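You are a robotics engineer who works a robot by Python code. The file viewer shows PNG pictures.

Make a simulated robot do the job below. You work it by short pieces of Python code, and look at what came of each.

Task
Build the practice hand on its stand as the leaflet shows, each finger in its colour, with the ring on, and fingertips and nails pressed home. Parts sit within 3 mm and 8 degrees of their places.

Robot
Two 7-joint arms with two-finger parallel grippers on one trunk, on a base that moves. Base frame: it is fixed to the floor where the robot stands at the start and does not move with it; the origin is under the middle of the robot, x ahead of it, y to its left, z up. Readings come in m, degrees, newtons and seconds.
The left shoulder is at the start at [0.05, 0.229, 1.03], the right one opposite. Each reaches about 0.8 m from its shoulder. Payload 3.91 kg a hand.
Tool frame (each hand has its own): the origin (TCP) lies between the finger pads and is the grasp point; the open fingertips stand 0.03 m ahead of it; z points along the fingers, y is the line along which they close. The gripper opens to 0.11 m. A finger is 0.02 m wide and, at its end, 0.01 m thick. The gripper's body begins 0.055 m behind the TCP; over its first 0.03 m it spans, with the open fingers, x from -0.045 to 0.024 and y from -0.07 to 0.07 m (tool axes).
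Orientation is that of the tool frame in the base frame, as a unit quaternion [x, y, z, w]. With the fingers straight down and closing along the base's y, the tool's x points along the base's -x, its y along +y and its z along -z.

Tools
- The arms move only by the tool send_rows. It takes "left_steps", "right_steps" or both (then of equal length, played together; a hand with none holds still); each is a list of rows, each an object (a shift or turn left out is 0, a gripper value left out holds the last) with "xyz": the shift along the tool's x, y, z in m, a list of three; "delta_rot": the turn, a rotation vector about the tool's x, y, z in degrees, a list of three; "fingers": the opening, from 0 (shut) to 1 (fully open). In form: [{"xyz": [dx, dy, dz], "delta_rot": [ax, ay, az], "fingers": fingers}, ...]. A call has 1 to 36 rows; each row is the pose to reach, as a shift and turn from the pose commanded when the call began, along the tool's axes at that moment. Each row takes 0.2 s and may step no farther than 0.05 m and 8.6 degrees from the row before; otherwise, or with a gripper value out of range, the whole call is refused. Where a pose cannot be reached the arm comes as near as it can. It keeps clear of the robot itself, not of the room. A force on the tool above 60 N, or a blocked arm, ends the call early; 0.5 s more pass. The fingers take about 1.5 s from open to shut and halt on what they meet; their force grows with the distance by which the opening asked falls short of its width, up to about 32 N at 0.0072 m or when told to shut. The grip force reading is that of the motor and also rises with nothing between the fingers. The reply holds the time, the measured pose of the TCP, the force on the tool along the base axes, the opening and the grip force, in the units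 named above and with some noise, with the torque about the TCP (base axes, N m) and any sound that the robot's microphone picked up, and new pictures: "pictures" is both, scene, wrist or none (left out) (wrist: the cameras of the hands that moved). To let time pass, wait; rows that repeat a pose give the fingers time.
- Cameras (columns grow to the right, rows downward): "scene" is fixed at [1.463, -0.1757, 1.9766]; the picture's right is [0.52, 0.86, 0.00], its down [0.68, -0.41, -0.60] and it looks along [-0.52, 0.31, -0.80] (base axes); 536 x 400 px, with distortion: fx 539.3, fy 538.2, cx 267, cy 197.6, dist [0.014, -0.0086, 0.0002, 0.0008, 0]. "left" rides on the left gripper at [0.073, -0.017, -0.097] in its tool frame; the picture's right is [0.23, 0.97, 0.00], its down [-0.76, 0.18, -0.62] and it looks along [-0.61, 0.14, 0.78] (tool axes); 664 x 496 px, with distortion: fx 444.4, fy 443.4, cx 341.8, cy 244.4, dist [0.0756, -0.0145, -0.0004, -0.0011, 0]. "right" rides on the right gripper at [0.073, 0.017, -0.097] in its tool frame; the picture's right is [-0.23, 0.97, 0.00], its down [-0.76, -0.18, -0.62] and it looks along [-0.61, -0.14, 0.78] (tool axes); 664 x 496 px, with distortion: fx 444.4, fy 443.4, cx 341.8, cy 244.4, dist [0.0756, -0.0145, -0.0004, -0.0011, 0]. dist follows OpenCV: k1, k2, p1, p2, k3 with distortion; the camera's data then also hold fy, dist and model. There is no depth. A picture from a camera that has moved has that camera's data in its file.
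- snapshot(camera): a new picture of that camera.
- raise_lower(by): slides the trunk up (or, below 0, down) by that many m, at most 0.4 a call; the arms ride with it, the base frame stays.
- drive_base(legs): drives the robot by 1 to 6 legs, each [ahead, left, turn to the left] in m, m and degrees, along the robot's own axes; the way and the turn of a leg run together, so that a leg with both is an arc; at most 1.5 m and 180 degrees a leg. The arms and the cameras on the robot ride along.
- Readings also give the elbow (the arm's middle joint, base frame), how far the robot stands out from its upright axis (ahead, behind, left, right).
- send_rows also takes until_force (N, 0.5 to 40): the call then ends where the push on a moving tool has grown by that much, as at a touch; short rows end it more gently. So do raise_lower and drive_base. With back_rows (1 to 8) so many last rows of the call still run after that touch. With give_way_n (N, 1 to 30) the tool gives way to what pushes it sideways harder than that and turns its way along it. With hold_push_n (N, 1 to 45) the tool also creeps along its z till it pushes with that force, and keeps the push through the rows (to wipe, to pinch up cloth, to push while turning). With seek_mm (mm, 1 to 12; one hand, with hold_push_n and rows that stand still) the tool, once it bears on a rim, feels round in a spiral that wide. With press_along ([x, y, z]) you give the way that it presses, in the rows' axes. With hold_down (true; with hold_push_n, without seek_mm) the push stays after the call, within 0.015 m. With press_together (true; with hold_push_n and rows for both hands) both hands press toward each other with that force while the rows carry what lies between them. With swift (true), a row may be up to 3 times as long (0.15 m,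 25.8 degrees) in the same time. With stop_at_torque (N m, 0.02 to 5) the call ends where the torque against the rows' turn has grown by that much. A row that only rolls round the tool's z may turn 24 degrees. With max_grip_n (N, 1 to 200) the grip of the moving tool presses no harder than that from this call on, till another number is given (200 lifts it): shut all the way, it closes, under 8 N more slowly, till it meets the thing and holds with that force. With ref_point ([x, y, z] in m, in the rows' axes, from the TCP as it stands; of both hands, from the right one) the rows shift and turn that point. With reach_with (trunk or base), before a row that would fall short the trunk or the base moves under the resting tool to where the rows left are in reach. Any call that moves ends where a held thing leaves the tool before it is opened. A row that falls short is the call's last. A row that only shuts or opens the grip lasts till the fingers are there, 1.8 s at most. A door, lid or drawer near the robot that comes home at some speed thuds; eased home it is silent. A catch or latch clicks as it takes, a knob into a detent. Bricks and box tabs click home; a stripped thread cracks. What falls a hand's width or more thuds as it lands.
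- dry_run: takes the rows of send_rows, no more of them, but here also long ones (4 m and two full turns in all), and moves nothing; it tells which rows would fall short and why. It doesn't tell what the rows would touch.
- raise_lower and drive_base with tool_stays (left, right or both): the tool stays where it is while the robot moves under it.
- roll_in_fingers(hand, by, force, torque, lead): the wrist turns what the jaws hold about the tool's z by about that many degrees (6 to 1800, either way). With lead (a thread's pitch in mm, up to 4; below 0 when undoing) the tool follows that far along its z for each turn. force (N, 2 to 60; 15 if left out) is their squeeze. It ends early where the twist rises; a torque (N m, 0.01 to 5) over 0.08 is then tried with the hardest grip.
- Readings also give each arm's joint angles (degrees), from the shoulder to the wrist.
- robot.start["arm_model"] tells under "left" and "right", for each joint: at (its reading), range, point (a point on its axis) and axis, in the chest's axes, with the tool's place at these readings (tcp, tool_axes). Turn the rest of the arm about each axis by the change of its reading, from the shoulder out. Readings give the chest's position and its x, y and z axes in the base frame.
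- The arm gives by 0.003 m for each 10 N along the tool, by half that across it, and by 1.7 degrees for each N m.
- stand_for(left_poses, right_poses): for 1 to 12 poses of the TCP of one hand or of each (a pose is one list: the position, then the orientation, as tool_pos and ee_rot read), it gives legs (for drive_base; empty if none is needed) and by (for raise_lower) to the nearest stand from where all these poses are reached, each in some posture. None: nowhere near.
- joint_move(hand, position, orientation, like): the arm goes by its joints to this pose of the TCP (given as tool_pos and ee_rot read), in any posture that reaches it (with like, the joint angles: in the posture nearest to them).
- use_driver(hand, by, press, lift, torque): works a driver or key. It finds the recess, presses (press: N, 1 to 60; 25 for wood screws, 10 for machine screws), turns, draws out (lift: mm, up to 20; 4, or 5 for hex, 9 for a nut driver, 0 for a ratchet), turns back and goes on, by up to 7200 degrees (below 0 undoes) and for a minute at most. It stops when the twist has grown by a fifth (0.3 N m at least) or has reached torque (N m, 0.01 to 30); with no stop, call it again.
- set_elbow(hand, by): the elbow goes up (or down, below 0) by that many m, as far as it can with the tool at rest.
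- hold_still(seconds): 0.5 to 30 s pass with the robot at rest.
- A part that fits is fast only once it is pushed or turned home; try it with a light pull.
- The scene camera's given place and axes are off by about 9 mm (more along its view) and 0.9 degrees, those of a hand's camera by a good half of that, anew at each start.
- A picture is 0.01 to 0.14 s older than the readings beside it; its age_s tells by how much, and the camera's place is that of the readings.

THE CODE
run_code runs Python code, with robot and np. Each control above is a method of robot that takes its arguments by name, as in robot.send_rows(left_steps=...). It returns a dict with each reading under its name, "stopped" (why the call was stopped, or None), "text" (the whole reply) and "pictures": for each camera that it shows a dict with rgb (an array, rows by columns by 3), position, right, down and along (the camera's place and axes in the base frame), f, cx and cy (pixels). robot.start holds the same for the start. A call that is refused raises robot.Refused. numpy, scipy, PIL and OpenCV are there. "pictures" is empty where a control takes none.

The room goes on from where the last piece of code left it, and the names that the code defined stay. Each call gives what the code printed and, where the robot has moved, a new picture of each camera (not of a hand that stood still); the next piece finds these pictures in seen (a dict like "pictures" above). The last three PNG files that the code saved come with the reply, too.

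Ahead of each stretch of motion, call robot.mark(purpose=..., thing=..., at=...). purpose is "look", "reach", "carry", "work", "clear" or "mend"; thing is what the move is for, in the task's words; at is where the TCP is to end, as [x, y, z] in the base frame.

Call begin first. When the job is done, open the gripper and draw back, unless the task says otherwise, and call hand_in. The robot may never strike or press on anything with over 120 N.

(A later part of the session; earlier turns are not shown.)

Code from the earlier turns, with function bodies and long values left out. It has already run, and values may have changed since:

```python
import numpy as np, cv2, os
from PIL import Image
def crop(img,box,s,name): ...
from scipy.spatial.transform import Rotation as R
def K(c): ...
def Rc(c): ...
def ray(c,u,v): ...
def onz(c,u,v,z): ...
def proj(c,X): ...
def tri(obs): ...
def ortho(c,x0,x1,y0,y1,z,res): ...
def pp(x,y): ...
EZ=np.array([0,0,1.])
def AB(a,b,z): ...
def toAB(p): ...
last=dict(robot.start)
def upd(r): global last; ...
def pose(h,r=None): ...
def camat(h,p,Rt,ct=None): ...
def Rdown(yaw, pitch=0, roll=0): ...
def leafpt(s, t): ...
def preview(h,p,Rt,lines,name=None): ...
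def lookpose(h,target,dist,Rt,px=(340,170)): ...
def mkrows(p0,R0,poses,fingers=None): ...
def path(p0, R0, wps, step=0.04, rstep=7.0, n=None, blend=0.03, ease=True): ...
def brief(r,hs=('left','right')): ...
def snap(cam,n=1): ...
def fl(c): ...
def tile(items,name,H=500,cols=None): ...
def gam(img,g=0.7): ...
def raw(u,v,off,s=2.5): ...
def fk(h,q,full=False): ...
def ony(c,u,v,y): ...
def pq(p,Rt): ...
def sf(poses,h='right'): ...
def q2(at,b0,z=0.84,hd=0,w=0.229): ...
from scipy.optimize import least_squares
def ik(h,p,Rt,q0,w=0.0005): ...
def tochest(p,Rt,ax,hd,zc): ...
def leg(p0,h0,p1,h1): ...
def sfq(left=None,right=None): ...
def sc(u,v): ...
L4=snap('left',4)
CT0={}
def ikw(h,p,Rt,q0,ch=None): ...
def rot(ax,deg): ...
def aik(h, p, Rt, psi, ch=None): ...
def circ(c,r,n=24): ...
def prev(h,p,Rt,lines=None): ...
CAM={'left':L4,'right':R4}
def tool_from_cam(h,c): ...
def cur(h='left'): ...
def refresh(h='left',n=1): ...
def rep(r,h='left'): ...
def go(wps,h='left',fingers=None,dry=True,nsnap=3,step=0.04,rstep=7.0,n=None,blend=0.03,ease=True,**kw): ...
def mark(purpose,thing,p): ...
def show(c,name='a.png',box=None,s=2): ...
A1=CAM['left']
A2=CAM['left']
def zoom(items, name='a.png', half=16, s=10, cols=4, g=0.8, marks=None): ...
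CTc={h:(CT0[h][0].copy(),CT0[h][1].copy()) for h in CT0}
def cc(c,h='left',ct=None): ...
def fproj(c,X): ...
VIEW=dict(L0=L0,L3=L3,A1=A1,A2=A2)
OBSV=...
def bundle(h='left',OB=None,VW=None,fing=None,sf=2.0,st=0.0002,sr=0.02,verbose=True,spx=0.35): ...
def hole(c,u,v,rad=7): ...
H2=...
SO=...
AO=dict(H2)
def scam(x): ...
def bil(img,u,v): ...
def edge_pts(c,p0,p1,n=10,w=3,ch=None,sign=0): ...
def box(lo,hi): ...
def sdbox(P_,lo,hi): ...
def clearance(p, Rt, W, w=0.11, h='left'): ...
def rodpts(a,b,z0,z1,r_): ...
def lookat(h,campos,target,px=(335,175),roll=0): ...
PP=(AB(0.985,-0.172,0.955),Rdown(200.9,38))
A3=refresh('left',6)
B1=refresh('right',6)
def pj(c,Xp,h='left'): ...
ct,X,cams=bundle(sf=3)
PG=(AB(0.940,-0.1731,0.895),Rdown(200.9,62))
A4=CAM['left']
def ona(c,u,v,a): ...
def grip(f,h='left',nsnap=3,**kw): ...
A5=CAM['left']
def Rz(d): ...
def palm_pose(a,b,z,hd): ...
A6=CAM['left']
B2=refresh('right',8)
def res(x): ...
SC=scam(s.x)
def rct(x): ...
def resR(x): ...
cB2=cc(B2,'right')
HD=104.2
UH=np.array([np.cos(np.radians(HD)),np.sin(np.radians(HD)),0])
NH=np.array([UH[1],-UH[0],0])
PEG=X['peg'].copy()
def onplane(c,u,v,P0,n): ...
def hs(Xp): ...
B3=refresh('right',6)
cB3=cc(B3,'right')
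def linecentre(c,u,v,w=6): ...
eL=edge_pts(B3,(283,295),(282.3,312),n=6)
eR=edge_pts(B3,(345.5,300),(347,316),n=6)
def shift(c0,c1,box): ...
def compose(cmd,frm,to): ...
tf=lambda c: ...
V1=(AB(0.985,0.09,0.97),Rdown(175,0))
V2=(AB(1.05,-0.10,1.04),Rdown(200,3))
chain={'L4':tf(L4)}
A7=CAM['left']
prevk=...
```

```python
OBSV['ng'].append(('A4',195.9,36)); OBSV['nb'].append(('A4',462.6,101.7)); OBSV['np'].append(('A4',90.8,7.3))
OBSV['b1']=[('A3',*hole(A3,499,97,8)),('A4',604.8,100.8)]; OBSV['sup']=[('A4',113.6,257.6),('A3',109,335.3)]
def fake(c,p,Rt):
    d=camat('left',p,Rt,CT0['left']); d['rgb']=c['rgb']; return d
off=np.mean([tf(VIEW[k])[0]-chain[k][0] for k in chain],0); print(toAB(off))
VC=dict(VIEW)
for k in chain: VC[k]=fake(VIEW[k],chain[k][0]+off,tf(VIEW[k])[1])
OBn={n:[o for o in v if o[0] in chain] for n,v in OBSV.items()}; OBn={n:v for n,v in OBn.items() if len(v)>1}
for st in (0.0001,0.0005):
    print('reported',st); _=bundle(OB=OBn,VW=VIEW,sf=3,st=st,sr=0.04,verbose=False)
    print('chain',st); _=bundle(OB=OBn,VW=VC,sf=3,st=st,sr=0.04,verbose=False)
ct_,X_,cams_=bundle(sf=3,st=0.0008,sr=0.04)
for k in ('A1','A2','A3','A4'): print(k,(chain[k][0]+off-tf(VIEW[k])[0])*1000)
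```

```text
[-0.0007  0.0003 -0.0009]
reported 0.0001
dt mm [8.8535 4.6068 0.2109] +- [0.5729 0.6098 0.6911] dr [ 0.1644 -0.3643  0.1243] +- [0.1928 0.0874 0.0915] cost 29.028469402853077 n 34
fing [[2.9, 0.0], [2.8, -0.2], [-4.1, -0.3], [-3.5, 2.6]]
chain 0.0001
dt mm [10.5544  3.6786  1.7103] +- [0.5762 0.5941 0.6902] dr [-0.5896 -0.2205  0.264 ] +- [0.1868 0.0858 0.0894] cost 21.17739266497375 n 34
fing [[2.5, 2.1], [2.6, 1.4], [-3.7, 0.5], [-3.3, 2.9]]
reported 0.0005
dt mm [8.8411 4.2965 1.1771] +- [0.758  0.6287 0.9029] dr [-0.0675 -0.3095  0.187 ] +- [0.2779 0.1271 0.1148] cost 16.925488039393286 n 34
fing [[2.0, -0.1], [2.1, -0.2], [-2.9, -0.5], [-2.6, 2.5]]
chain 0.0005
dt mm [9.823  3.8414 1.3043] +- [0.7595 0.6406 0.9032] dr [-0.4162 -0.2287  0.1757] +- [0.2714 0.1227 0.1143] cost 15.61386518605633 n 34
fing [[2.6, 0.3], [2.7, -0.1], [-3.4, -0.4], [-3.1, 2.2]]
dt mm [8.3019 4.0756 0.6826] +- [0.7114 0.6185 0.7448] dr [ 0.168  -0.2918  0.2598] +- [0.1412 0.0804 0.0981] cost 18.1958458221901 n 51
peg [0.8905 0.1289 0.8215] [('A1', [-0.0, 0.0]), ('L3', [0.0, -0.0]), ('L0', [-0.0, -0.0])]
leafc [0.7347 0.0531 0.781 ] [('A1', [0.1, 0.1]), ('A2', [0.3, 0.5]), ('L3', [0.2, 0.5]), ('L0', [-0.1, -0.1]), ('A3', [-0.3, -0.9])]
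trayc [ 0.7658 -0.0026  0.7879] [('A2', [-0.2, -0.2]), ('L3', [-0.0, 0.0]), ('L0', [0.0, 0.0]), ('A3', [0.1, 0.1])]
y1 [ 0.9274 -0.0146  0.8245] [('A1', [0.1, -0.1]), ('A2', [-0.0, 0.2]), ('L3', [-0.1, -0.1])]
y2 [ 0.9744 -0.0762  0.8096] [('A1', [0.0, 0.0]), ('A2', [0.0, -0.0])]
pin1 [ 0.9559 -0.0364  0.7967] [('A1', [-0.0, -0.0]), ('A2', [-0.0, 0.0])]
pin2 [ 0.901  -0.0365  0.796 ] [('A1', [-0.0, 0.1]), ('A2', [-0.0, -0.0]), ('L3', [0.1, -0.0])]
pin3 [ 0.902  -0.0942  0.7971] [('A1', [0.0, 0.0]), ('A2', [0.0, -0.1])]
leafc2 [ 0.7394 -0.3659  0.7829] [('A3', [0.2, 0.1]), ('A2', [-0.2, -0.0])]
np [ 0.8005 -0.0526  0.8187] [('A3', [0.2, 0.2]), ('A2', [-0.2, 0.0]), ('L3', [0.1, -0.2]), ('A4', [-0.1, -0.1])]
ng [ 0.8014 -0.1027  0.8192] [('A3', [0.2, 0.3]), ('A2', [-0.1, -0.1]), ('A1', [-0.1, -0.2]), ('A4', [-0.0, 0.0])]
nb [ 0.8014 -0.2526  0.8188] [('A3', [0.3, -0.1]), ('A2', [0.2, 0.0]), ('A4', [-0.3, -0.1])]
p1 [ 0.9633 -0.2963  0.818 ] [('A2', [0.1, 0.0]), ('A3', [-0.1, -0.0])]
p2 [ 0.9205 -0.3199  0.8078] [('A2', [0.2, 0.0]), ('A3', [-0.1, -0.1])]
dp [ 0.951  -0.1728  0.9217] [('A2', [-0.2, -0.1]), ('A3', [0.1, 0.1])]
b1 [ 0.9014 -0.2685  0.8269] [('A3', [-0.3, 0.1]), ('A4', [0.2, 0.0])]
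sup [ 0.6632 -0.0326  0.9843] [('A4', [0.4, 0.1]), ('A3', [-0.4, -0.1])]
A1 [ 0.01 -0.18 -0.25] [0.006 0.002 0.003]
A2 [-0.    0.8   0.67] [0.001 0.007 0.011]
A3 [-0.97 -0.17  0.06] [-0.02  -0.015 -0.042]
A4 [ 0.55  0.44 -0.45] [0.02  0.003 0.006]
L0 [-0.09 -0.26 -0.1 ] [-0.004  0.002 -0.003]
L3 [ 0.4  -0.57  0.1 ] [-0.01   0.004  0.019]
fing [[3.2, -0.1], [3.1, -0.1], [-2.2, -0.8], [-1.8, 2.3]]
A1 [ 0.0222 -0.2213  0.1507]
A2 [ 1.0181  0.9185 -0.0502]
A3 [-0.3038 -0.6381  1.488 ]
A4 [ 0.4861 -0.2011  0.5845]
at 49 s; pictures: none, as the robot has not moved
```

```python
VM=dict(VIEW)
for k in chain: VM[k]=fake(VIEW[k],0.5*(chain[k][0]+off+tf(VIEW[k])[0]),tf(VIEW[k])[1])
ct,X,cams=bundle(VW=VM,sf=3,st=0.0005,sr=0.04,verbose=False); CTc['left']=ct
for k in cams: cams[k]['rgb']=VIEW[k]['rgb']
print({n:toAB(X[n]) for n in('peg','trayc','y1','y2','p1','p2','b1')})
class St: pass
S=St(); p,Rt=chain['A6']; S.p=p+off-0.0021*UH-0.0008*NH-0.0375*EZ; S.R=Rt.copy(); S.P=np.eye(3)*0.0004**2; S.t=last['time_s']; S.w=0
print(toAB(S.p),toAB(tf(A7)[0]))
def meas(r): return 0.5*(tf(CAM['left'])[0]+np.array(r['left_tool_pos']))
def est(): return S.p.copy(),S.R.copy()
def lcam():
    d=camat('left',S.p,tf(CAM['left'])[1],CTc['left']); d['rgb']=CAM['left']['rgb']; return d
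def run(ps,fingers=None,dry=True,nsnap=3,quiet=False,**kw):
    rows=mkrows(S.p,S.R,ps,fingers)
    if dry:
        t=robot.dry_run(left_steps=rows)['text']
        if 'every row is in reach' not in t: print('DRY:',t); raise RuntimeError('not in reach')
    m0=meas(last)-S.p; t0=last['time_s']
    r=upd(robot.send_rows(left_steps=rows,**kw)); refresh('left',nsnap); m=meas(r)
    if r['stopped'] or kw.get('hold_push_n'):
        pts=[S.p]+[q[0] for q in ps]; best=None; mm=m-m0*np.exp(-(r['time_s']-t0)/2.0)
        for i in range(len(ps)):
            d=pts[i+1]-pts[i]; L=np.linalg.norm(d)
            if L<1e-6: continue
            s_=np.clip((mm-pts[i])@d/L**2,0,1); e=np.linalg.norm(pts[i]+s_*d-mm)
            if best is None or e<best[0]: best=(e,pts[i]+s_*d,ps[i][1],d/L)
        if best: S.p,S.R=best[1],best[2]; S.P=S.P+np.outer(best[3],best[3])*0.0008**2
        else: S.p=mm; S.P=S.P+np.eye(3)*0.0008**2
    else: S.p,S.R=np.array(ps[-1][0],float),ps[-1][1].copy()
    F=np.array(r['left_contact_force'])
    if r['time_s']-S.t>1.5 and np.linalg.norm(F)<2.5 and np.linalg.norm(m-S.p)<0.004:
        Kk=S.P@np.linalg.inv(S.P+np.eye(3)*0.0008**2); S.p=S.p+Kk@(m-S.p); S.P=(np.eye(3)-Kk)@S.P; S.t=r['time_s']
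    dR=np.degrees(R.from_matrix(tf(CAM['left'])[1]@S.R.T).as_rotvec())
    ex={k:v for k,v in r.items() if k not in robot.start and 'allow' not in k and 'stopped in' not in k and 'right_mean' not in k}
    print('t',r['time_s'],'STOP '+r['stopped'][:70] if r['stopped'] else '','| tcp',toAB(S.p),'cam-',(toAB(tf(CAM['left'])[0]-S.p)*1000).round(1),'rd-',(toAB(r['left_tool_pos']-S.p)*1000).round(1),'dR',dR.round(2),'F',toAB(F).round(1),'w',r['left_gripper_width'],'g',r['left_finger_force'])
    if not quiet: print('   j',np.round(r['left_joint angles']).astype(int).tolist(),'el',toAB(r['left_elbow']).round(3),'chz',r['chest position'][2],ex)
    return r
def W2F(w): return w/0.11
TIP={}
for n,uvS,uvA in (('tg',(295.3,255.3),(280,169)),('tr',(201.3,288.3),(465,300)),('tb',(252.3,290),(434.5,217)),('tp',(256.2,312.5),(494,188)),('ty',(266.3,332.5),(551,141))):
    Xp,e=tri([(SC,*uvS),(cams['A2'],*uvA)]); TIP[n]=toAB(Xp); print(n,TIP[n],e)
print('ring',toAB(tri([(cams['A1'],586,165),(cams['A2'],259,193)])[0]))
```

```text
dt mm [8.8657 3.6554 0.1367] +- [0.5887 0.5899 0.5885] dr [ 0.0864 -0.2614  0.2413] +- [0.1067 0.0687 0.079 ] cost 19.993969715758368 n 51
fing [[5.0, 0.3], [4.8, -0.1], [-2.5, -0.8], [-2.0, 2.1]]
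{'peg': array([0.891 , 0.1291, 0.8225]), 'trayc': array([ 0.7662, -0.0027,  0.7888]), 'y1': array([ 0.9277, -0.0145,  0.825 ]), 'y2': array([ 0.9749, -0.0761,  0.8101]), 'p1': array([ 0.9637, -0.2967,  0.8182]), 'p2': array([ 0.9208, -0.3203,  0.8081]), 'b1': array([ 0.9018, -0.2687,  0.8274])}
[0.8875 0.103  0.9043] [0.8882 0.105  0.9053]
tg [ 0.9296 -0.0764  0.8099] [0.0018, 0.0018]
tr [ 0.8143 -0.2929  0.809 ] [0.0012, 0.0012]
tb [ 0.9124 -0.2195  0.8107] [0.0001, 0.0001]
tp [ 0.9557 -0.2568  0.8106] [0.0016, 0.0016]
ty [ 1.0054 -0.2794  0.8099] [0.001, 0.001]
ring [ 0.8886 -0.06    0.7966]
at 49 s; pictures: none, as the robot has not moved
```

```python
TRAY=0.7885; PEG=AB(0.8908,0.1293,0.822)
ROD=dict(p=(-0.036,0.931,0.985),b=(-0.012,0.936,1.006),g=(0.012,0.938,1.013),y=(0.036,0.935,1.000),r=(0.0692,0.880,0.929))
def rodp(k,z): q=PEG+ROD[k][0]*UH; q[2]=z; return q
STACK={k:ROD[k][1] for k in ROD}
PARTS={n:np.array(v) for n,v in dict(r1=(1.047,-0.1455,0.8228),y1=(0.9277,-0.0145,0.825),g1=(0.9585,-0.3255,0.832),b1=(0.9018,-0.2687,0.8274),p1=(0.9637,-0.2967,0.8182),y2=(0.9749,-0.0761,0.8101),g2=(0.9988,-0.318,0.816),b2=(1.0306,-0.0552,0.814),p2=(0.9208,-0.3203,0.8081),ring=(0.8886,-0.06,0.797)).items()}
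for n in TIP: PARTS[n]=np.array([TIP[n][0],TIP[n][1],0.817])
def obstacles(skip=()):
    W=[]
    for n,(a,b,z) in PARTS.items():
        if n not in skip: W.append(rodpts(a,b,TRAY-0.01,z-0.008,0.012 if n in('ring','r1','tr') else 0.0105))
    for k in ROD:
        if k in skip: continue
        a,b,_=toAB(rodp(k,0)); W.append(rodpts(a,b,ROD[k][1],ROD[k][2],0.0018))
        if STACK[k]>ROD[k][1]: W.append(rodpts(a,b,ROD[k][1],STACK[k]-0.008,0.0105))
    if 'palm' not in skip:
        for u in np.linspace(-0.035,0.035,8): a,b,_=toAB(PEG+u*UH); W.append(rodpts(a,b,0.80,0.917,0.016))
        a,b,_=toAB(PEG+0.068*UH); W.append(rodpts(a,b,0.83,0.864,0.015))
    W.append(np.array([np.r_[AB(a_,b_,z_),0.002] for b_ in np.arange(-0.367,0.054,0.01) for a_,z_ in((0.703,1.047),(0.695,1.032),(0.688,1.018))]))
    W.append(np.array([np.r_[AB(0.735-0.072*t,b_,0.783+0.2*t),0.002] for b_ in(-0.03,-0.285) for t in np.linspace(0,1,50)]))
    return np.vstack(W)
def minclear(ps,ws,skip=()):
    W=obstacles(skip); ws=ws if hasattr(ws,'__len__') else [ws]*len(ps)
    return (np.min([clearance(p,Rt,W,w) for (p,Rt),w in zip(ps,ws)],0)*1000).round(0)
p,Rt=est(); Rv=Rdown(HD)
wps=[(p-0.075*Rt[:,2]+0.005*EZ,Rdown(HD,56)),(AB(0.98,-0.08,0.93),Rdown(HD,20)),(AB(1.047,-0.1455,0.885),Rv)]
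ps=[(p,Rt)]+path(p,Rt,wps,step=0.035); print(len(ps),minclear(ps,0.05))
mark('clear','palm',wps[0][0])
print(robot.dry_run(left_steps=mkrows(p,Rt,ps))['text'])
```

```text
13 [ 8. 17. 31. 97.]
every row is in reach
at 49 s; pictures: scene
```

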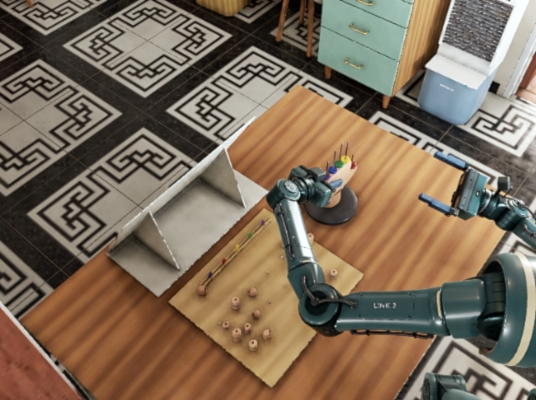

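```python
p,Rt=est(); w1=(p-0.075*Rt[:,2]+0.01*EZ,Rdown(HD,52))
mark('clear','palm',w1[0])
r=run([(p,Rt)]+path(p,Rt,[w1],step=0.03),fingers=W2F(0.05)); A8=lcam(); B4=refresh('right',8)
wps=[(AB(0.98,-0.08,0.93),Rdown(HD,20)),(AB(1.047,-0.1455,0.885),Rv)]
mark('reach','red lower segment',wps[-1][0])
r=run(path(*est(),wps,step=0.04),fingers=W2F(0.042),nsnap=5); A9=lcam(); A9raw=CAM['left']
Image.fromarray(np.hstack([A8['rgb'],B4['rgb']])).save('a.png')
```

```text
t 51.1  | tcp [0.8813 0.037  0.9495] cam- [0.6 1.7 1.6] rd- [-1.1 -0.4  1.7] dR [-0.19  0.11 -0.09] F [ 0.6 -0.6  0.5] w 0.0496 g 0.1
   j [-23, 70, 33, 77, 116, -68, -66] el [ 1.118 -0.276  1.057] chz 1.1507 {}
t 53.4  | tcp [ 1.047  -0.1454  0.8848] cam- [ 0.8  0.6 -1.2] rd- [-1.3  0.7 -0.3] dR [-0.01  0.23 -0.04] F [ 0.9 -0.1 -0.3] w 0.042 g 0.0
   j [-57, 46, 62, 123, 70, -100, -42] el [ 1.243 -0.372  1.032] chz 1.1488 {}
at 53 s; pictures: scene, left, a.png
```

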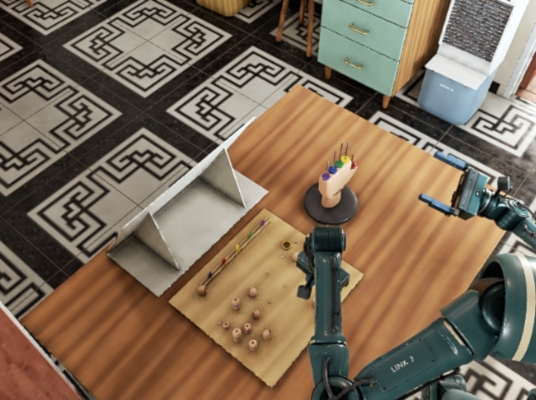

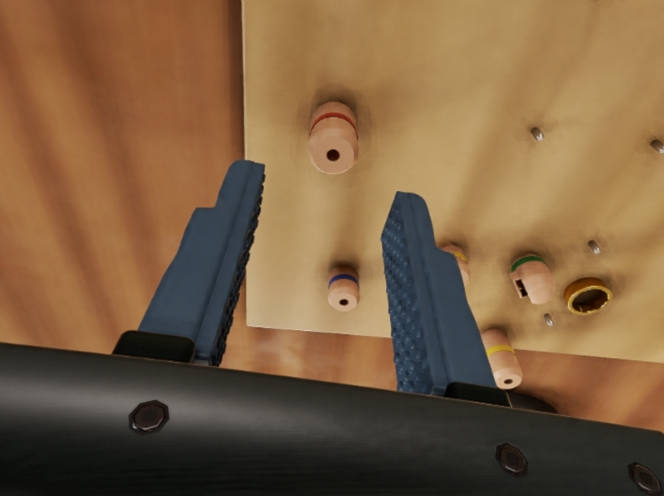

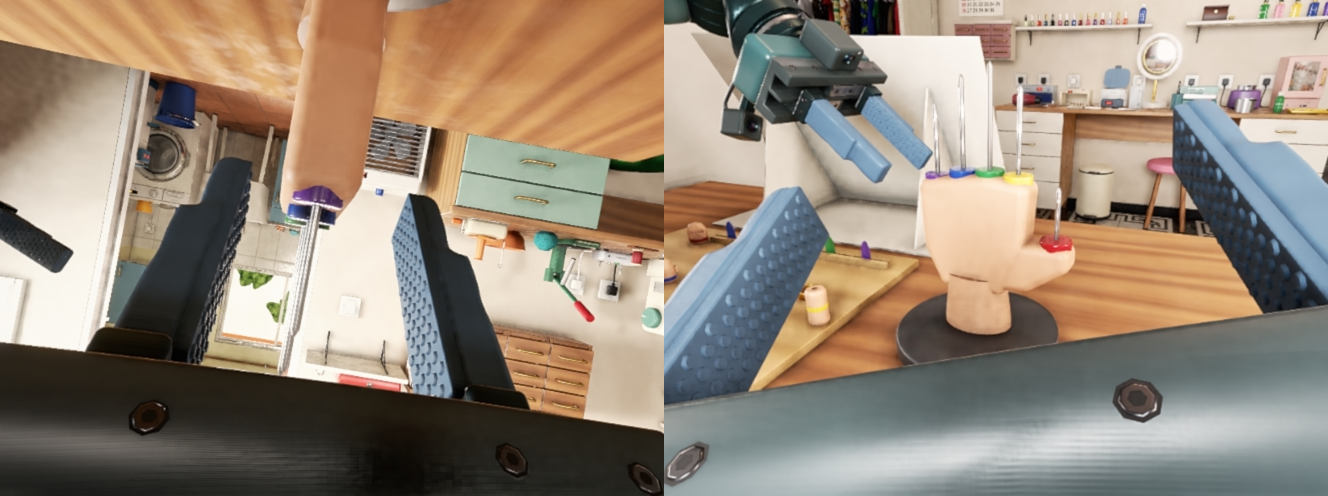

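```python
zoom([(A9,549,320),(A9,594,247),(A9,537,135),(A9,658,147),(A2,377,150),(A2,360,202),(A9,264,164),(A9,397,192),(A9,381,234),(A4,251,161),(A4,408,194),(A8,391,237)],half=12,s=13)
```

```text
at 53 s; pictures: a.png
```

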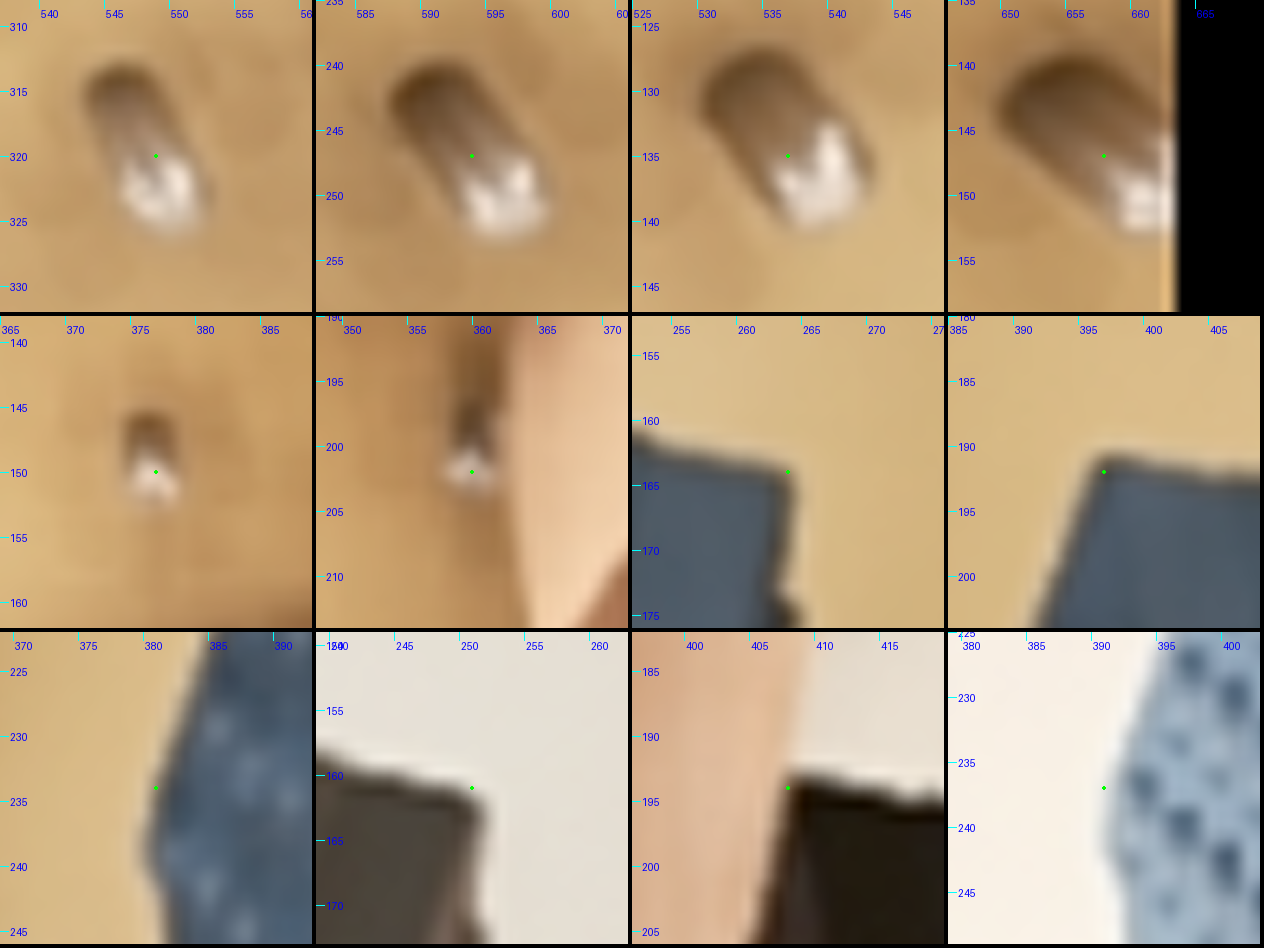

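```python
FG=[(1,-1,0.1102,(150.9,141.0)),(-1,-1,0.1102,(153,195.75)),(1,1,0.1102,(494,209.5)),(-1,1,0.1102,(470,252.5)),(1,-1,0.042,(264.7,163.7)),(1,1,0.042,(396.7,190.6)),(-1,1,0.042,(379.6,239)),(1,-1,0.0495,(252,161.4)),(1,1,0.0495,(408.2,192.7)),(-1,1,0.0496,(391,240.5))]
def bundle2(OB,TP,st=0.0005,sr=0.04,spx=0.35,verbose=False,h='left'):
    names=[n for n in OB if len(OB[n])>1]; vs=sorted({o[0] for n in names for o in OB[n]})
    X0=np.array([tri([(camat(h,*TP[v],CTc[h]),u,w) for v,u,w in OB[n]])[0] for n in names])
    byv={v:np.array([(i,u,w) for i,n in enumerate(names) for vv,u,w in OB[n] if vv==v]) for v in vs}
    def unpack(x):
        ct=(CT0[h][0]+x[:3]*1e-3,CT0[h][1]@R.from_rotvec(np.radians(x[3:6])).as_matrix())
        dv=x[9:9+6*len(vs)].reshape(-1,6); Xs=X0+x[9+6*len(vs):].reshape(-1,3)*1e-3
        return ct,dv,Xs,{v:camat(h,TP[v][0]+dv[i,:3]*st*(1.6 if v[0]=='L' else 1),R.from_rotvec(np.radians(dv[i,3:]*sr)).as_matrix()@TP[v][1],ct) for i,v in enumerate(vs)}
    def fres(x,ct):
        cT=camat(h,np.zeros(3),np.eye(3),ct); return fproj(cT,np.array([(sx*(0.01+x[6]*1e-3),sy*(w/2+x[7]*1e-3),0.03+x[8]*1e-3) for sx,sy,w,_ in FG]))-np.array([f[3] for f in FG])
    def res(x):
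        ct,dv,Xs,cams=unpack(x)
        out=[((fproj(cams[v],Xs[byv[v][:,0].astype(int)])-byv[v][:,1:])/spx).ravel() for v in vs]
        return np.concatenate(out+[(fres(x,ct)/np.array([[0.7 if f[0]>0 else 1.2] for f in FG])).ravel(),dv.ravel(),x[:3]/6,x[3:6]/0.7,x[6:9]/0.8])
    s=least_squares(res,np.zeros(9+6*len(vs)+3*len(names)),loss='soft_l1',f_scale=2.0)
    ct,dv,Xs,cams=unpack(s.x); sd=np.sqrt(np.diag(np.linalg.inv(s.jac.T@s.jac)))
    print('dt',s.x[:3].round(2),sd[:3].round(2),'dr',s.x[3:6].round(3),sd[3:6].round(3),'fing',s.x[6:9].round(2),sd[6:9].round(2),'cost',round(s.cost,1),'dof',len(s.fun)-len(s.x))
    if verbose:
        for i,n in enumerate(names): print(n,toAB(Xs[i]),[(v,(fproj(cams[v],Xs[i])[0]-[u,w]).round(1).tolist()) for v,u,w in OB[n]])
        print({v:(toAB(dv[i,:3])*st*1000).round(1).tolist() for i,v in enumerate(vs)}); print(fres(s.x,ct).round(1).tolist())
    return ct,dict(zip(names,Xs)),cams
TP={k:tf(VM[k]) for k in VM}
def reg(k):
    TP[k]=(0.6*S.p+0.4*meas(last),tf(CAM['left'])[1]); VIEW[k]=CAM['left']
reg('A9')
OBSV['pin2'].append(('A9',549.8,323)); OBSV['pin3'].append(('A9',596.8,250.2)); OBSV['pin4']=[('A9',539.3,137),('A2',376.8,150.8)]
OBSV['y1'].append(('A9',*hole(A9,508,381,7))); OBSV['r1']=[('A2',*H2['r1']),('A9',*hole(A9,333,155,10))]; OBSV['b2']=[('A2',*H2['b2']),('A9',*hole(A9,343,301,7))]
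ct,X,cams=bundle2(OBSV,TP,verbose=True); CTc['left']=ct
```

```text
dt [9.07 4.08 0.84] [0.43 0.2  0.56] dr [-0.073 -0.33   0.252] [0.105 0.062 0.069] fing [ 0.11  0.85 -0.22] [0.15 0.15 0.62] cost 25.8 dof 72
peg [0.8905 0.1286 0.823 ] [('A1', [-0.0, -0.0]), ('L3', [0.1, 0.0]), ('L0', [0.0, -0.0])]
leafc [0.7343 0.0529 0.7825] [('A1', [0.2, 0.0]), ('A2', [0.1, 0.5]), ('L3', [0.2, 0.5]), ('L0', [-0.1, -0.1]), ('A3', [-0.3, -0.8])]
trayc [ 0.7655 -0.0029  0.7894] [('A2', [-0.2, -0.3]), ('L3', [0.1, 0.0]), ('L0', [-0.0, -0.0]), ('A3', [0.1, 0.1])]
y1 [ 0.927  -0.0148  0.8249] [('A1', [0.1, -0.2]), ('A2', [-0.1, 0.1]), ('L3', [-0.1, -0.2]), ('A9', [0.2, 0.0])]
y2 [ 0.9738 -0.0766  0.8096] [('A1', [0.0, 0.0]), ('A2', [0.0, -0.0])]
pin1 [ 0.9552 -0.0367  0.7968] [('A1', [-0.0, -0.0]), ('A2', [-0.0, 0.0])]
pin2 [ 0.9003 -0.0368  0.7963] [('A1', [0.0, 0.1]), ('A2', [-0.0, -0.0]), ('L3', [0.0, -0.1]), ('A9', [0.0, -0.0])]
pin3 [ 0.9006 -0.095   0.7967] [('A1', [-0.0, 0.3]), ('A2', [0.4, 0.1]), ('A9', [-0.2, 0.0])]
leafc2 [ 0.7381 -0.3668  0.784 ] [('A3', [0.1, 0.1]), ('A2', [-0.2, -0.0])]
np [ 0.7999 -0.0528  0.8198] [('A3', [0.3, 0.1]), ('A2', [-0.3, -0.1]), ('L3', [0.0, -0.2]), ('A4', [-0.1, 0.0])]
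ng [ 0.8007 -0.1029  0.8202] [('A3', [0.2, 0.2]), ('A2', [-0.2, -0.2]), ('A1', [-0.1, -0.1]), ('A4', [-0.1, 0.0])]
nb [ 0.8006 -0.2532  0.8198] [('A3', [0.3, -0.1]), ('A2', [0.2, 0.0]), ('A4', [-0.4, -0.1])]
p1 [ 0.9625 -0.2973  0.8179] [('A2', [0.2, 0.0]), ('A3', [-0.1, -0.0])]
p2 [ 0.9196 -0.3209  0.808 ] [('A2', [0.3, 0.0]), ('A3', [-0.2, -0.1])]
dp [ 0.951  -0.1731  0.9223] [('A2', [-0.3, -0.1]), ('A3', [0.1, 0.1])]
b1 [ 0.9009 -0.2691  0.8275] [('A3', [-0.3, 0.1]), ('A4', [0.2, 0.0])]
sup [ 0.6627 -0.0325  0.9862] [('A4', [0.3, 0.1]), ('A3', [-0.3, -0.1])]
pin4 [ 0.9559 -0.1527  0.7968] [('A9', [-0.1, -0.1]), ('A2', [-0.1, 0.3])]
r1 [ 1.0458 -0.1458  0.8215] [('A2', [0.0, -0.0]), ('A9', [0.0, 0.0])]
b2 [ 1.0293 -0.0551  0.8127] [('A2', [0.0, -0.0]), ('A9', [0.0, 0.0])]
{'A1': [-0.1, -0.3, 0.0], 'A2': [-0.1, 0.2, 0.8], 'A3': [-0.6, 0.1, -0.1], 'A4': [0.3, 0.1, -0.0], 'A9': [0.6, 0.5, -0.3], 'L0': [-0.5, -0.2, -0.4], 'L3': [0.4, -0.7, -0.1]}
[[-0.3, -0.5], [0.4, 0.3], [-0.0, -0.1], [-0.1, 1.5], [-0.1, 0.3], [0.4, -0.0], [0.6, -1.3], [0.6, 0.2], [-0.2, 0.0], [-0.6, -0.9]]
at 53 s; pictures: none, as the robot has not moved
```

```python
for n in('r1','b2','y1','y2','p1','p2','b1'): PARTS[n]=toAB(X[n])
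PARTS['g1']=np.array([0.9575,-0.3262,0.8315]); PARTS['g2']=np.array([0.9978,-0.3186,0.8155])
def cTool(): 
    d=camat('left',np.zeros(3),np.eye(3),CTc['left']); d['rgb']=CAM['left']['rgb']; return d
tgt=AB(PARTS['r1'][0],PARTS['r1'][1],PARTS['r1'][2]-0.014+0.03)
mark('reach','red lower segment',tgt)
ps=path(*est(),[(tgt+0.022*EZ,Rv),(tgt,Rv)],step=0.018,blend=0.008)
r=run(ps+[ps[-1]],fingers=[W2F(0.036)]*len(ps)+[0],nsnap=5); G=cTool()
zt_=S.p[2]-PARTS['r1'][2]; uv=fproj(G,[0,0,zt_])[0]; huv=hole(G,*uv,rad=16); print(uv,huv,zt_)
o,d=ray(G,*huv); print('hole in tool at known z',(o+d*(zt_-o[2])/d[2])*1000,' at y=0',(o-d*o[1]/d[1])*1000)
zoom([(G,330,215,[uv,huv])],half=80,s=6)
```

```text
t 55.2  | tcp [ 1.0458 -0.1458  0.8377] cam- [0.5 0.2 1.4] rd- [-0.6  0.   1.5] dR [ 0.11  0.15 -0.03] F [ 0.5 -0.1  0. ] w 0.0186 g 32.0
   j [-53, 43, 54, 120, 63, -95, -45] el [ 1.25  -0.366  1.008] chz 1.1496 {}
[324.8487 227.0532] (324.77395545580106, 223.82486619475137) 0.01624127117394647
hole in tool at known z [ 1.2241 -0.271  16.2413]  at y=0 [-0.5076 -0.     18.6488]
at 55 s; pictures: scene, left, a.png
```

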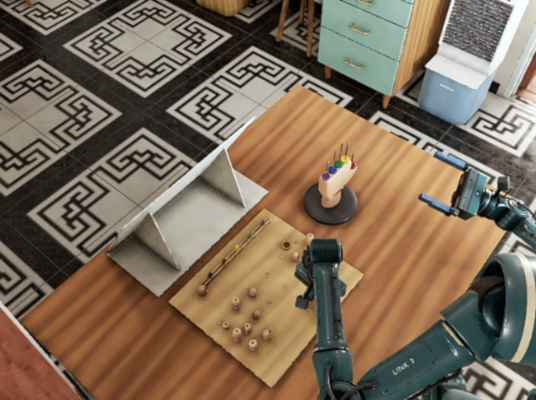

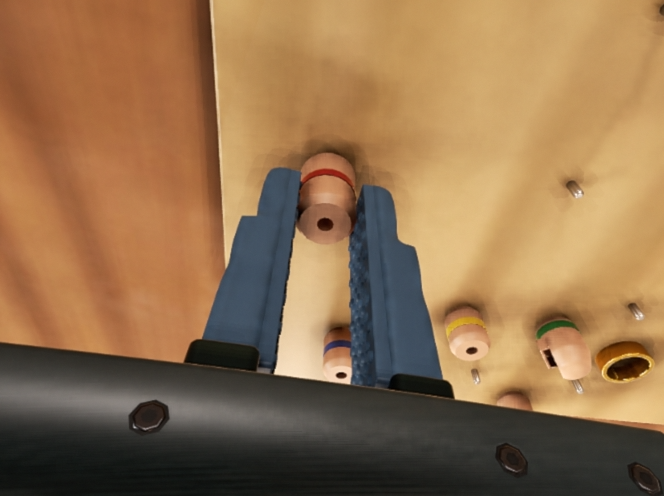

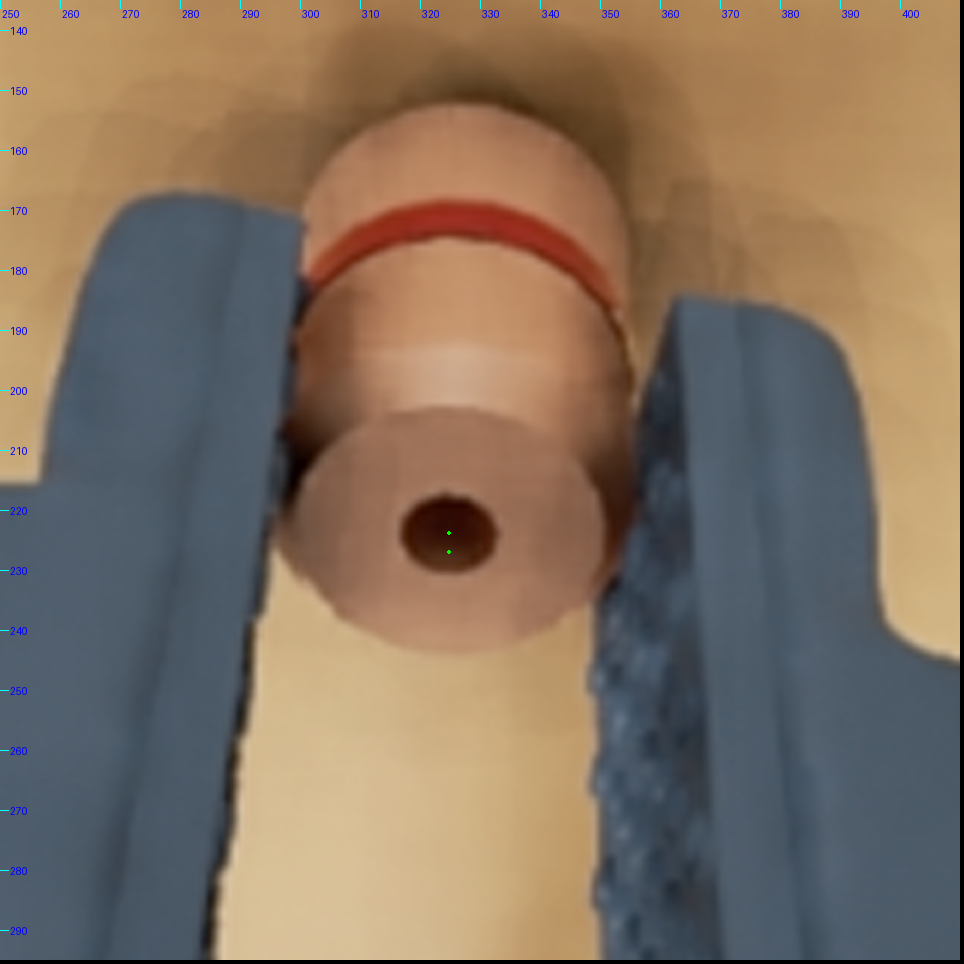

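```python
pr_,Rr_=cur('right')
WR=np.array([np.r_[pr_+Rr_@np.array([x,y,z]),0.012] for x in(0,) for y in(-0.06,0.06) for z in np.linspace(-0.055,0.022,9)]+[np.r_[pr_+Rr_@np.array([x,y,-0.07]),0.02] for x in(-0.03,0.01) for y in np.linspace(-0.055,0.055,6)]+[np.r_[pr_+Rr_@np.array([0.08,0.017,-0.105]),0.025]])
_obs0=obstacles
def obstacles(skip=()): return np.vstack([_obs0(skip),WR])
def heldclear(ps,zb,rad,skip=(),xy=(0,0)):
    W=obstacles(skip); out=[]
    for p,Rt in ps:
        Q=(W[:,:3]-p)@Rt-[xy[0],xy[1],0]; dr=np.maximum(np.hypot(Q[:,0],Q[:,1])-rad,0); dz=np.maximum(Q[:,2]-zb,0)+np.maximum(0.0-Q[:,2],0); out.append((np.hypot(dr,dz)-W[:,3]).min())
    return round(min(out)*1000)
HELD=dict(x=0.0003,zb=0.0505,name='r1'); del PARTS['r1']
p,Rt=est(); hov=rodp('r',ROD['r'][2]+0.008+HELD['zb'])-Rv@[HELD['x'],0,0]
wps=[(p+0.05*EZ,Rv),(hov+0.06*NH-0.02*UH+0.002*EZ,Rv),(hov,Rv)]
ps=path(p,Rt,wps,step=0.04,blend=0.03); print(len(ps),minclear(ps,0.019),heldclear(ps,HELD['zb'],0.0105))
mark('carry','red lower segment',hov)
r=run(ps,nsnap=5); Hl=lcam(); Hr=cc(refresh('right',8),'right')
Image.fromarray(np.hstack([Hl['rgb'],Hr['rgb']])).save('a.png')
```

```text
13 [ 17.  17.  62. 109.] 7
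t 58.3  | tcp [0.8971 0.1983 0.9877] cam- [-0.5 -1.3  1. ] rd- [-1.2 -2.1  1.6] dR [ 0.12  0.2  -0.14] F [ 0.3 -0.   0.3] w 0.0186 g 32.1
   j [-64, 133, 41, 55, 121, -78, -38] el [ 1.072 -0.044  1.232] chz 1.1498 {}
at 58 s; pictures: scene, left, a.png
```

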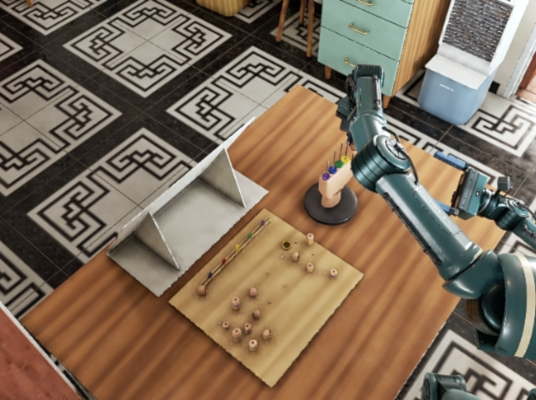

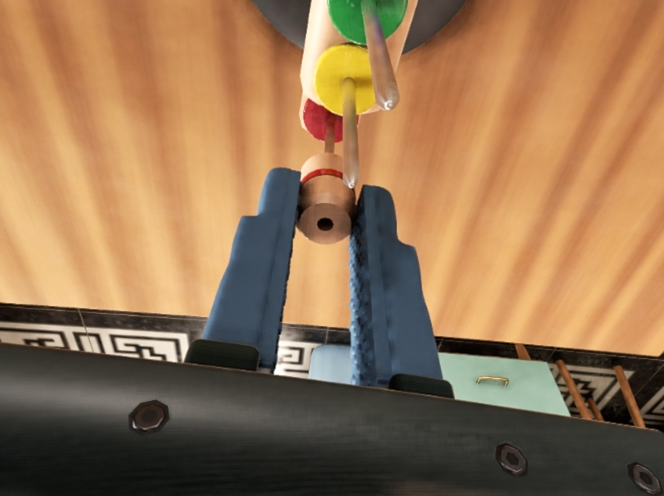

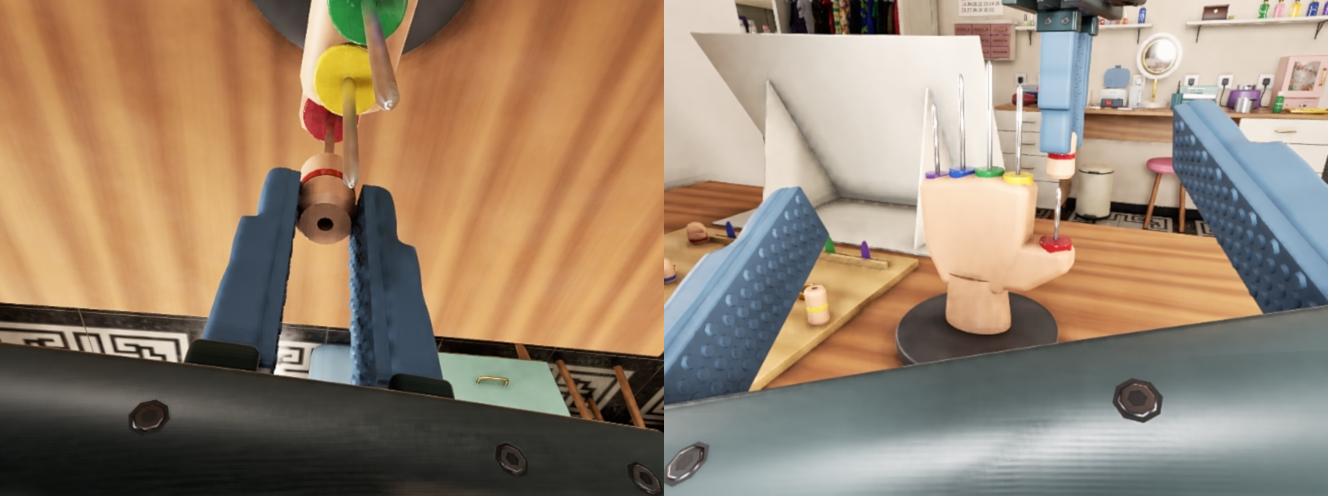

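```python
zoom([(Hl,350,100)],half=100,s=5,g=0.9); zoom([(Hr,396,180)],name='b.png',half=36,s=12,g=1.2)
cA2=cams['A2']; PT={n:tri([(SC,*SO[n]),(cA2,*AO[n])])[0] for n in AO}
BO=[(B1,X['peg'],(313.4,297.4),.3),(B1,X['leafc'],(305,261),.7),(B1,X['trayc'],(254,259),.5),(B1,X['y1'],(149.5,288.6),.5),(B1,X['np'],(200.3,240.5),.5),(B1,X['ng'],(165,236.7),.7),(B1,X['sup'],(263.2,87.5),.7),(B1,X['nb'],None,0)][:-1]
s=least_squares(resR,np.zeros(6)); print(s.x,s.fun.round(1)); CTc['right']=rct(s.x); OB=cc(B1,'right')
def obs(n=8):
    d=dict(OB); d['rgb']=snap('right',n)['rgb']; return d
PEG=X['peg'].copy()
for k,t_,b_ in (('p',(269,102.5),(273.2,173)),('b',(296.2,72.8),(298.6,168.3)),('g',(325,59.5),(325.2,169)),('y',(355.8,83.7),(353.6,173.8)),('r',(394.8,186.7),(391.7,239.3))):
    print(k,hs(onplane(OB,*t_,PEG,NH))*1000,hs(onplane(OB,*b_,PEG,NH))*1000)
```

```text
[-6.9143  6.8132  7.29   -0.0525  0.0977 -0.0951] [-0.1  0.1  0.6 -0.3  0.4  0.3  0.6 -0.2  0.1  0.7 -1.3 -1.6 -0.5  0.6
 -1.2  1.1  1.2 -0.1  0.1 -0.1]
p [-35.9372   0.     986.8076] [-35.588    0.     931.5547]
b [ -10.915    -0.     1008.5265] [-11.4135   0.     937.8396]
g [  12.8105   -0.     1017.5807] [ 12.3703   0.     939.5921]
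y [  36.8322   -0.     1002.2306] [ 36.4896  -0.     938.2232]
r [ 69.6894   0.     931.8505] [ 69.5441   0.     890.0435]
at 58 s; pictures: a.png, b.png
```

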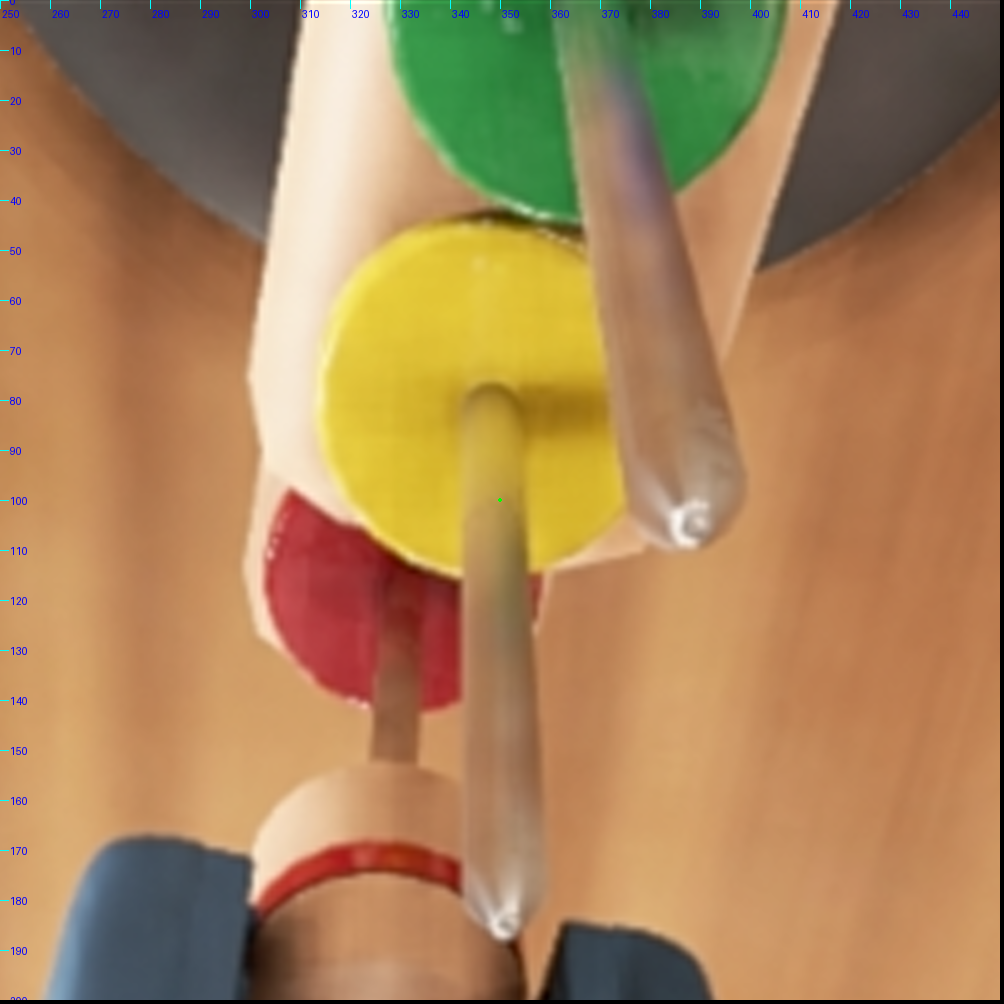

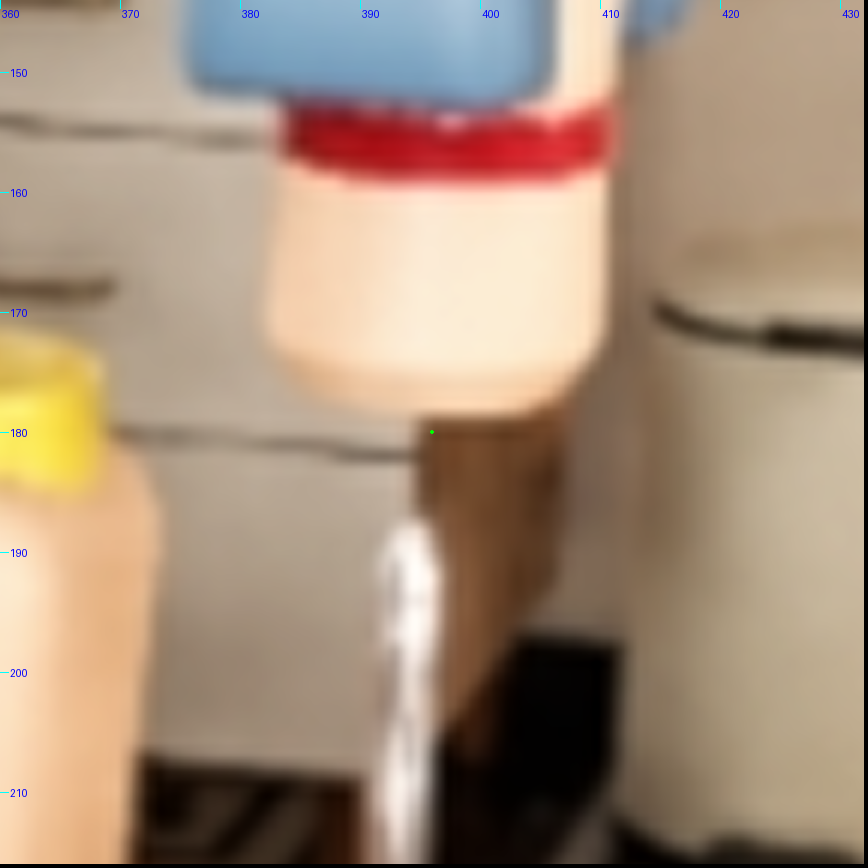

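```python
ROD=dict(p=(-0.0356,0.9315,0.9868),b=(-0.0114,0.9378,1.0085),g=(0.0126,0.9396,1.0176),y=(0.0366,0.9382,1.0022),r=(0.0696,0.890,0.9318)); STACK={k:ROD[k][1] for k in ROD}
print('tool',hs(S.p)*1000)
for nm,uv,z in (('gtip',(388.3,104.6),ROD['g'][2]),('ytip',(350.7,184.3),ROD['y'][2]),('ybase',(348.3,81.5),ROD['y'][1]),('rbase',(330.3,120),ROD['r'][1])):
    print(nm,hs(onz(Hl,*uv,z))*1000,'tri',hs(tri([(Hl,*uv),(OB,*dict(gtip=(325,59.5),ytip=(355.8,83.7),ybase=(353.6,173.8),rbase=(391.7,239.3))[nm])])[0])*1000)
eL=edge_pts(Hl,(325,128),(324.2,148),n=5,w=2.5); eR=edge_pts(Hl,(334.3,128),(333.7,148),n=5,w=2.5); m=(eL+eR)/2
for q in m: print(q,hs(onplane(Hl,*q,rodp('r',0.9),UH))*1000)
eL=edge_pts(Hr,(383,161),(382.3,169),n=5,w=2.5); eR=edge_pts(Hr,(410.8,161),(410.4,169),n=5,w=2.5); m=(eL+eR).mean(0)/2
print('seg',m,hs(onplane(OB,*m,PEG,NH))*1000,'bottom',hs(onplane(OB,397,178.6,PEG+0.008*NH,NH))*1000)
eL=edge_pts(Hr,(391.7,191),(391.3,200),n=5,w=2); eR=edge_pts(Hr,(396.8,191),(396.4,200),n=5,w=2); m=(eL+eR).mean(0)/2
print('rod',m,hs(onplane(OB,*m,PEG,NH))*1000)
```

```text
tool [ 69.9466   0.1003 987.6848]
gtip [  11.3528    0.5587 1017.6   ] tri [  12.1511    0.1629 1017.3121]
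ytip [  35.1156    0.497  1002.2   ] tri [  36.1658    0.1145 1001.8311]
ybase [ 35.5461   0.1745 938.2   ] tri [ 36.0216  -0.0417 938.0278]
rbase [ 69.8996  -0.0407 890.    ] tri [ 69.6952   0.0325 890.1365]
[328.8614 127.969 ] [ 69.6      0.4778 899.3709]
[329.9653 133.0202] [ 69.6     -0.1126 904.1592]
[330.1929 138.0259] [ 69.6     -0.3075 908.9085]
[329.2877 143.0056] [ 69.6     -0.0215 913.6751]
[328.972  148.0004] [ 69.6      0.0117 918.1671]
seg [396.6096 165.0009] [ 70.1253   0.     947.99  ] bottom [ 73.4456   8.     940.0119]
rod [394.6894 195.5284] [ 69.9876  -0.     925.1497]
at 58 s; pictures: none, as the robot has not moved
```

```python
p,Rt=est(); d=-0.0003*UH
wps=[(p+d-0.005*EZ,Rt),(p+d-0.0515*EZ,Rt)]
mark('carry','red lower segment onto its rod',wps[-1][0])
r=run(path(p,Rt,wps,step=0.005,blend=0.001),until_force=4); Hr=obs()
zoom([(Hr,385,200)],half=70,s=6,g=1.1)
```

```text
t 61.0  | tcp [0.8971 0.1979 0.9366] cam- [0.2 0.9 2.4] rd- [-0.5 -1.5  3.5] dR [ 0.03  0.12 -0.15] F [0.3 0.1 0.6] w 0.0186 g 31.5
   j [-66, 136, 30, 55, 132, -68, -41] el [ 1.075 -0.023  1.228] chz 1.1502 {}
at 61 s; pictures: scene, left, a.png
```

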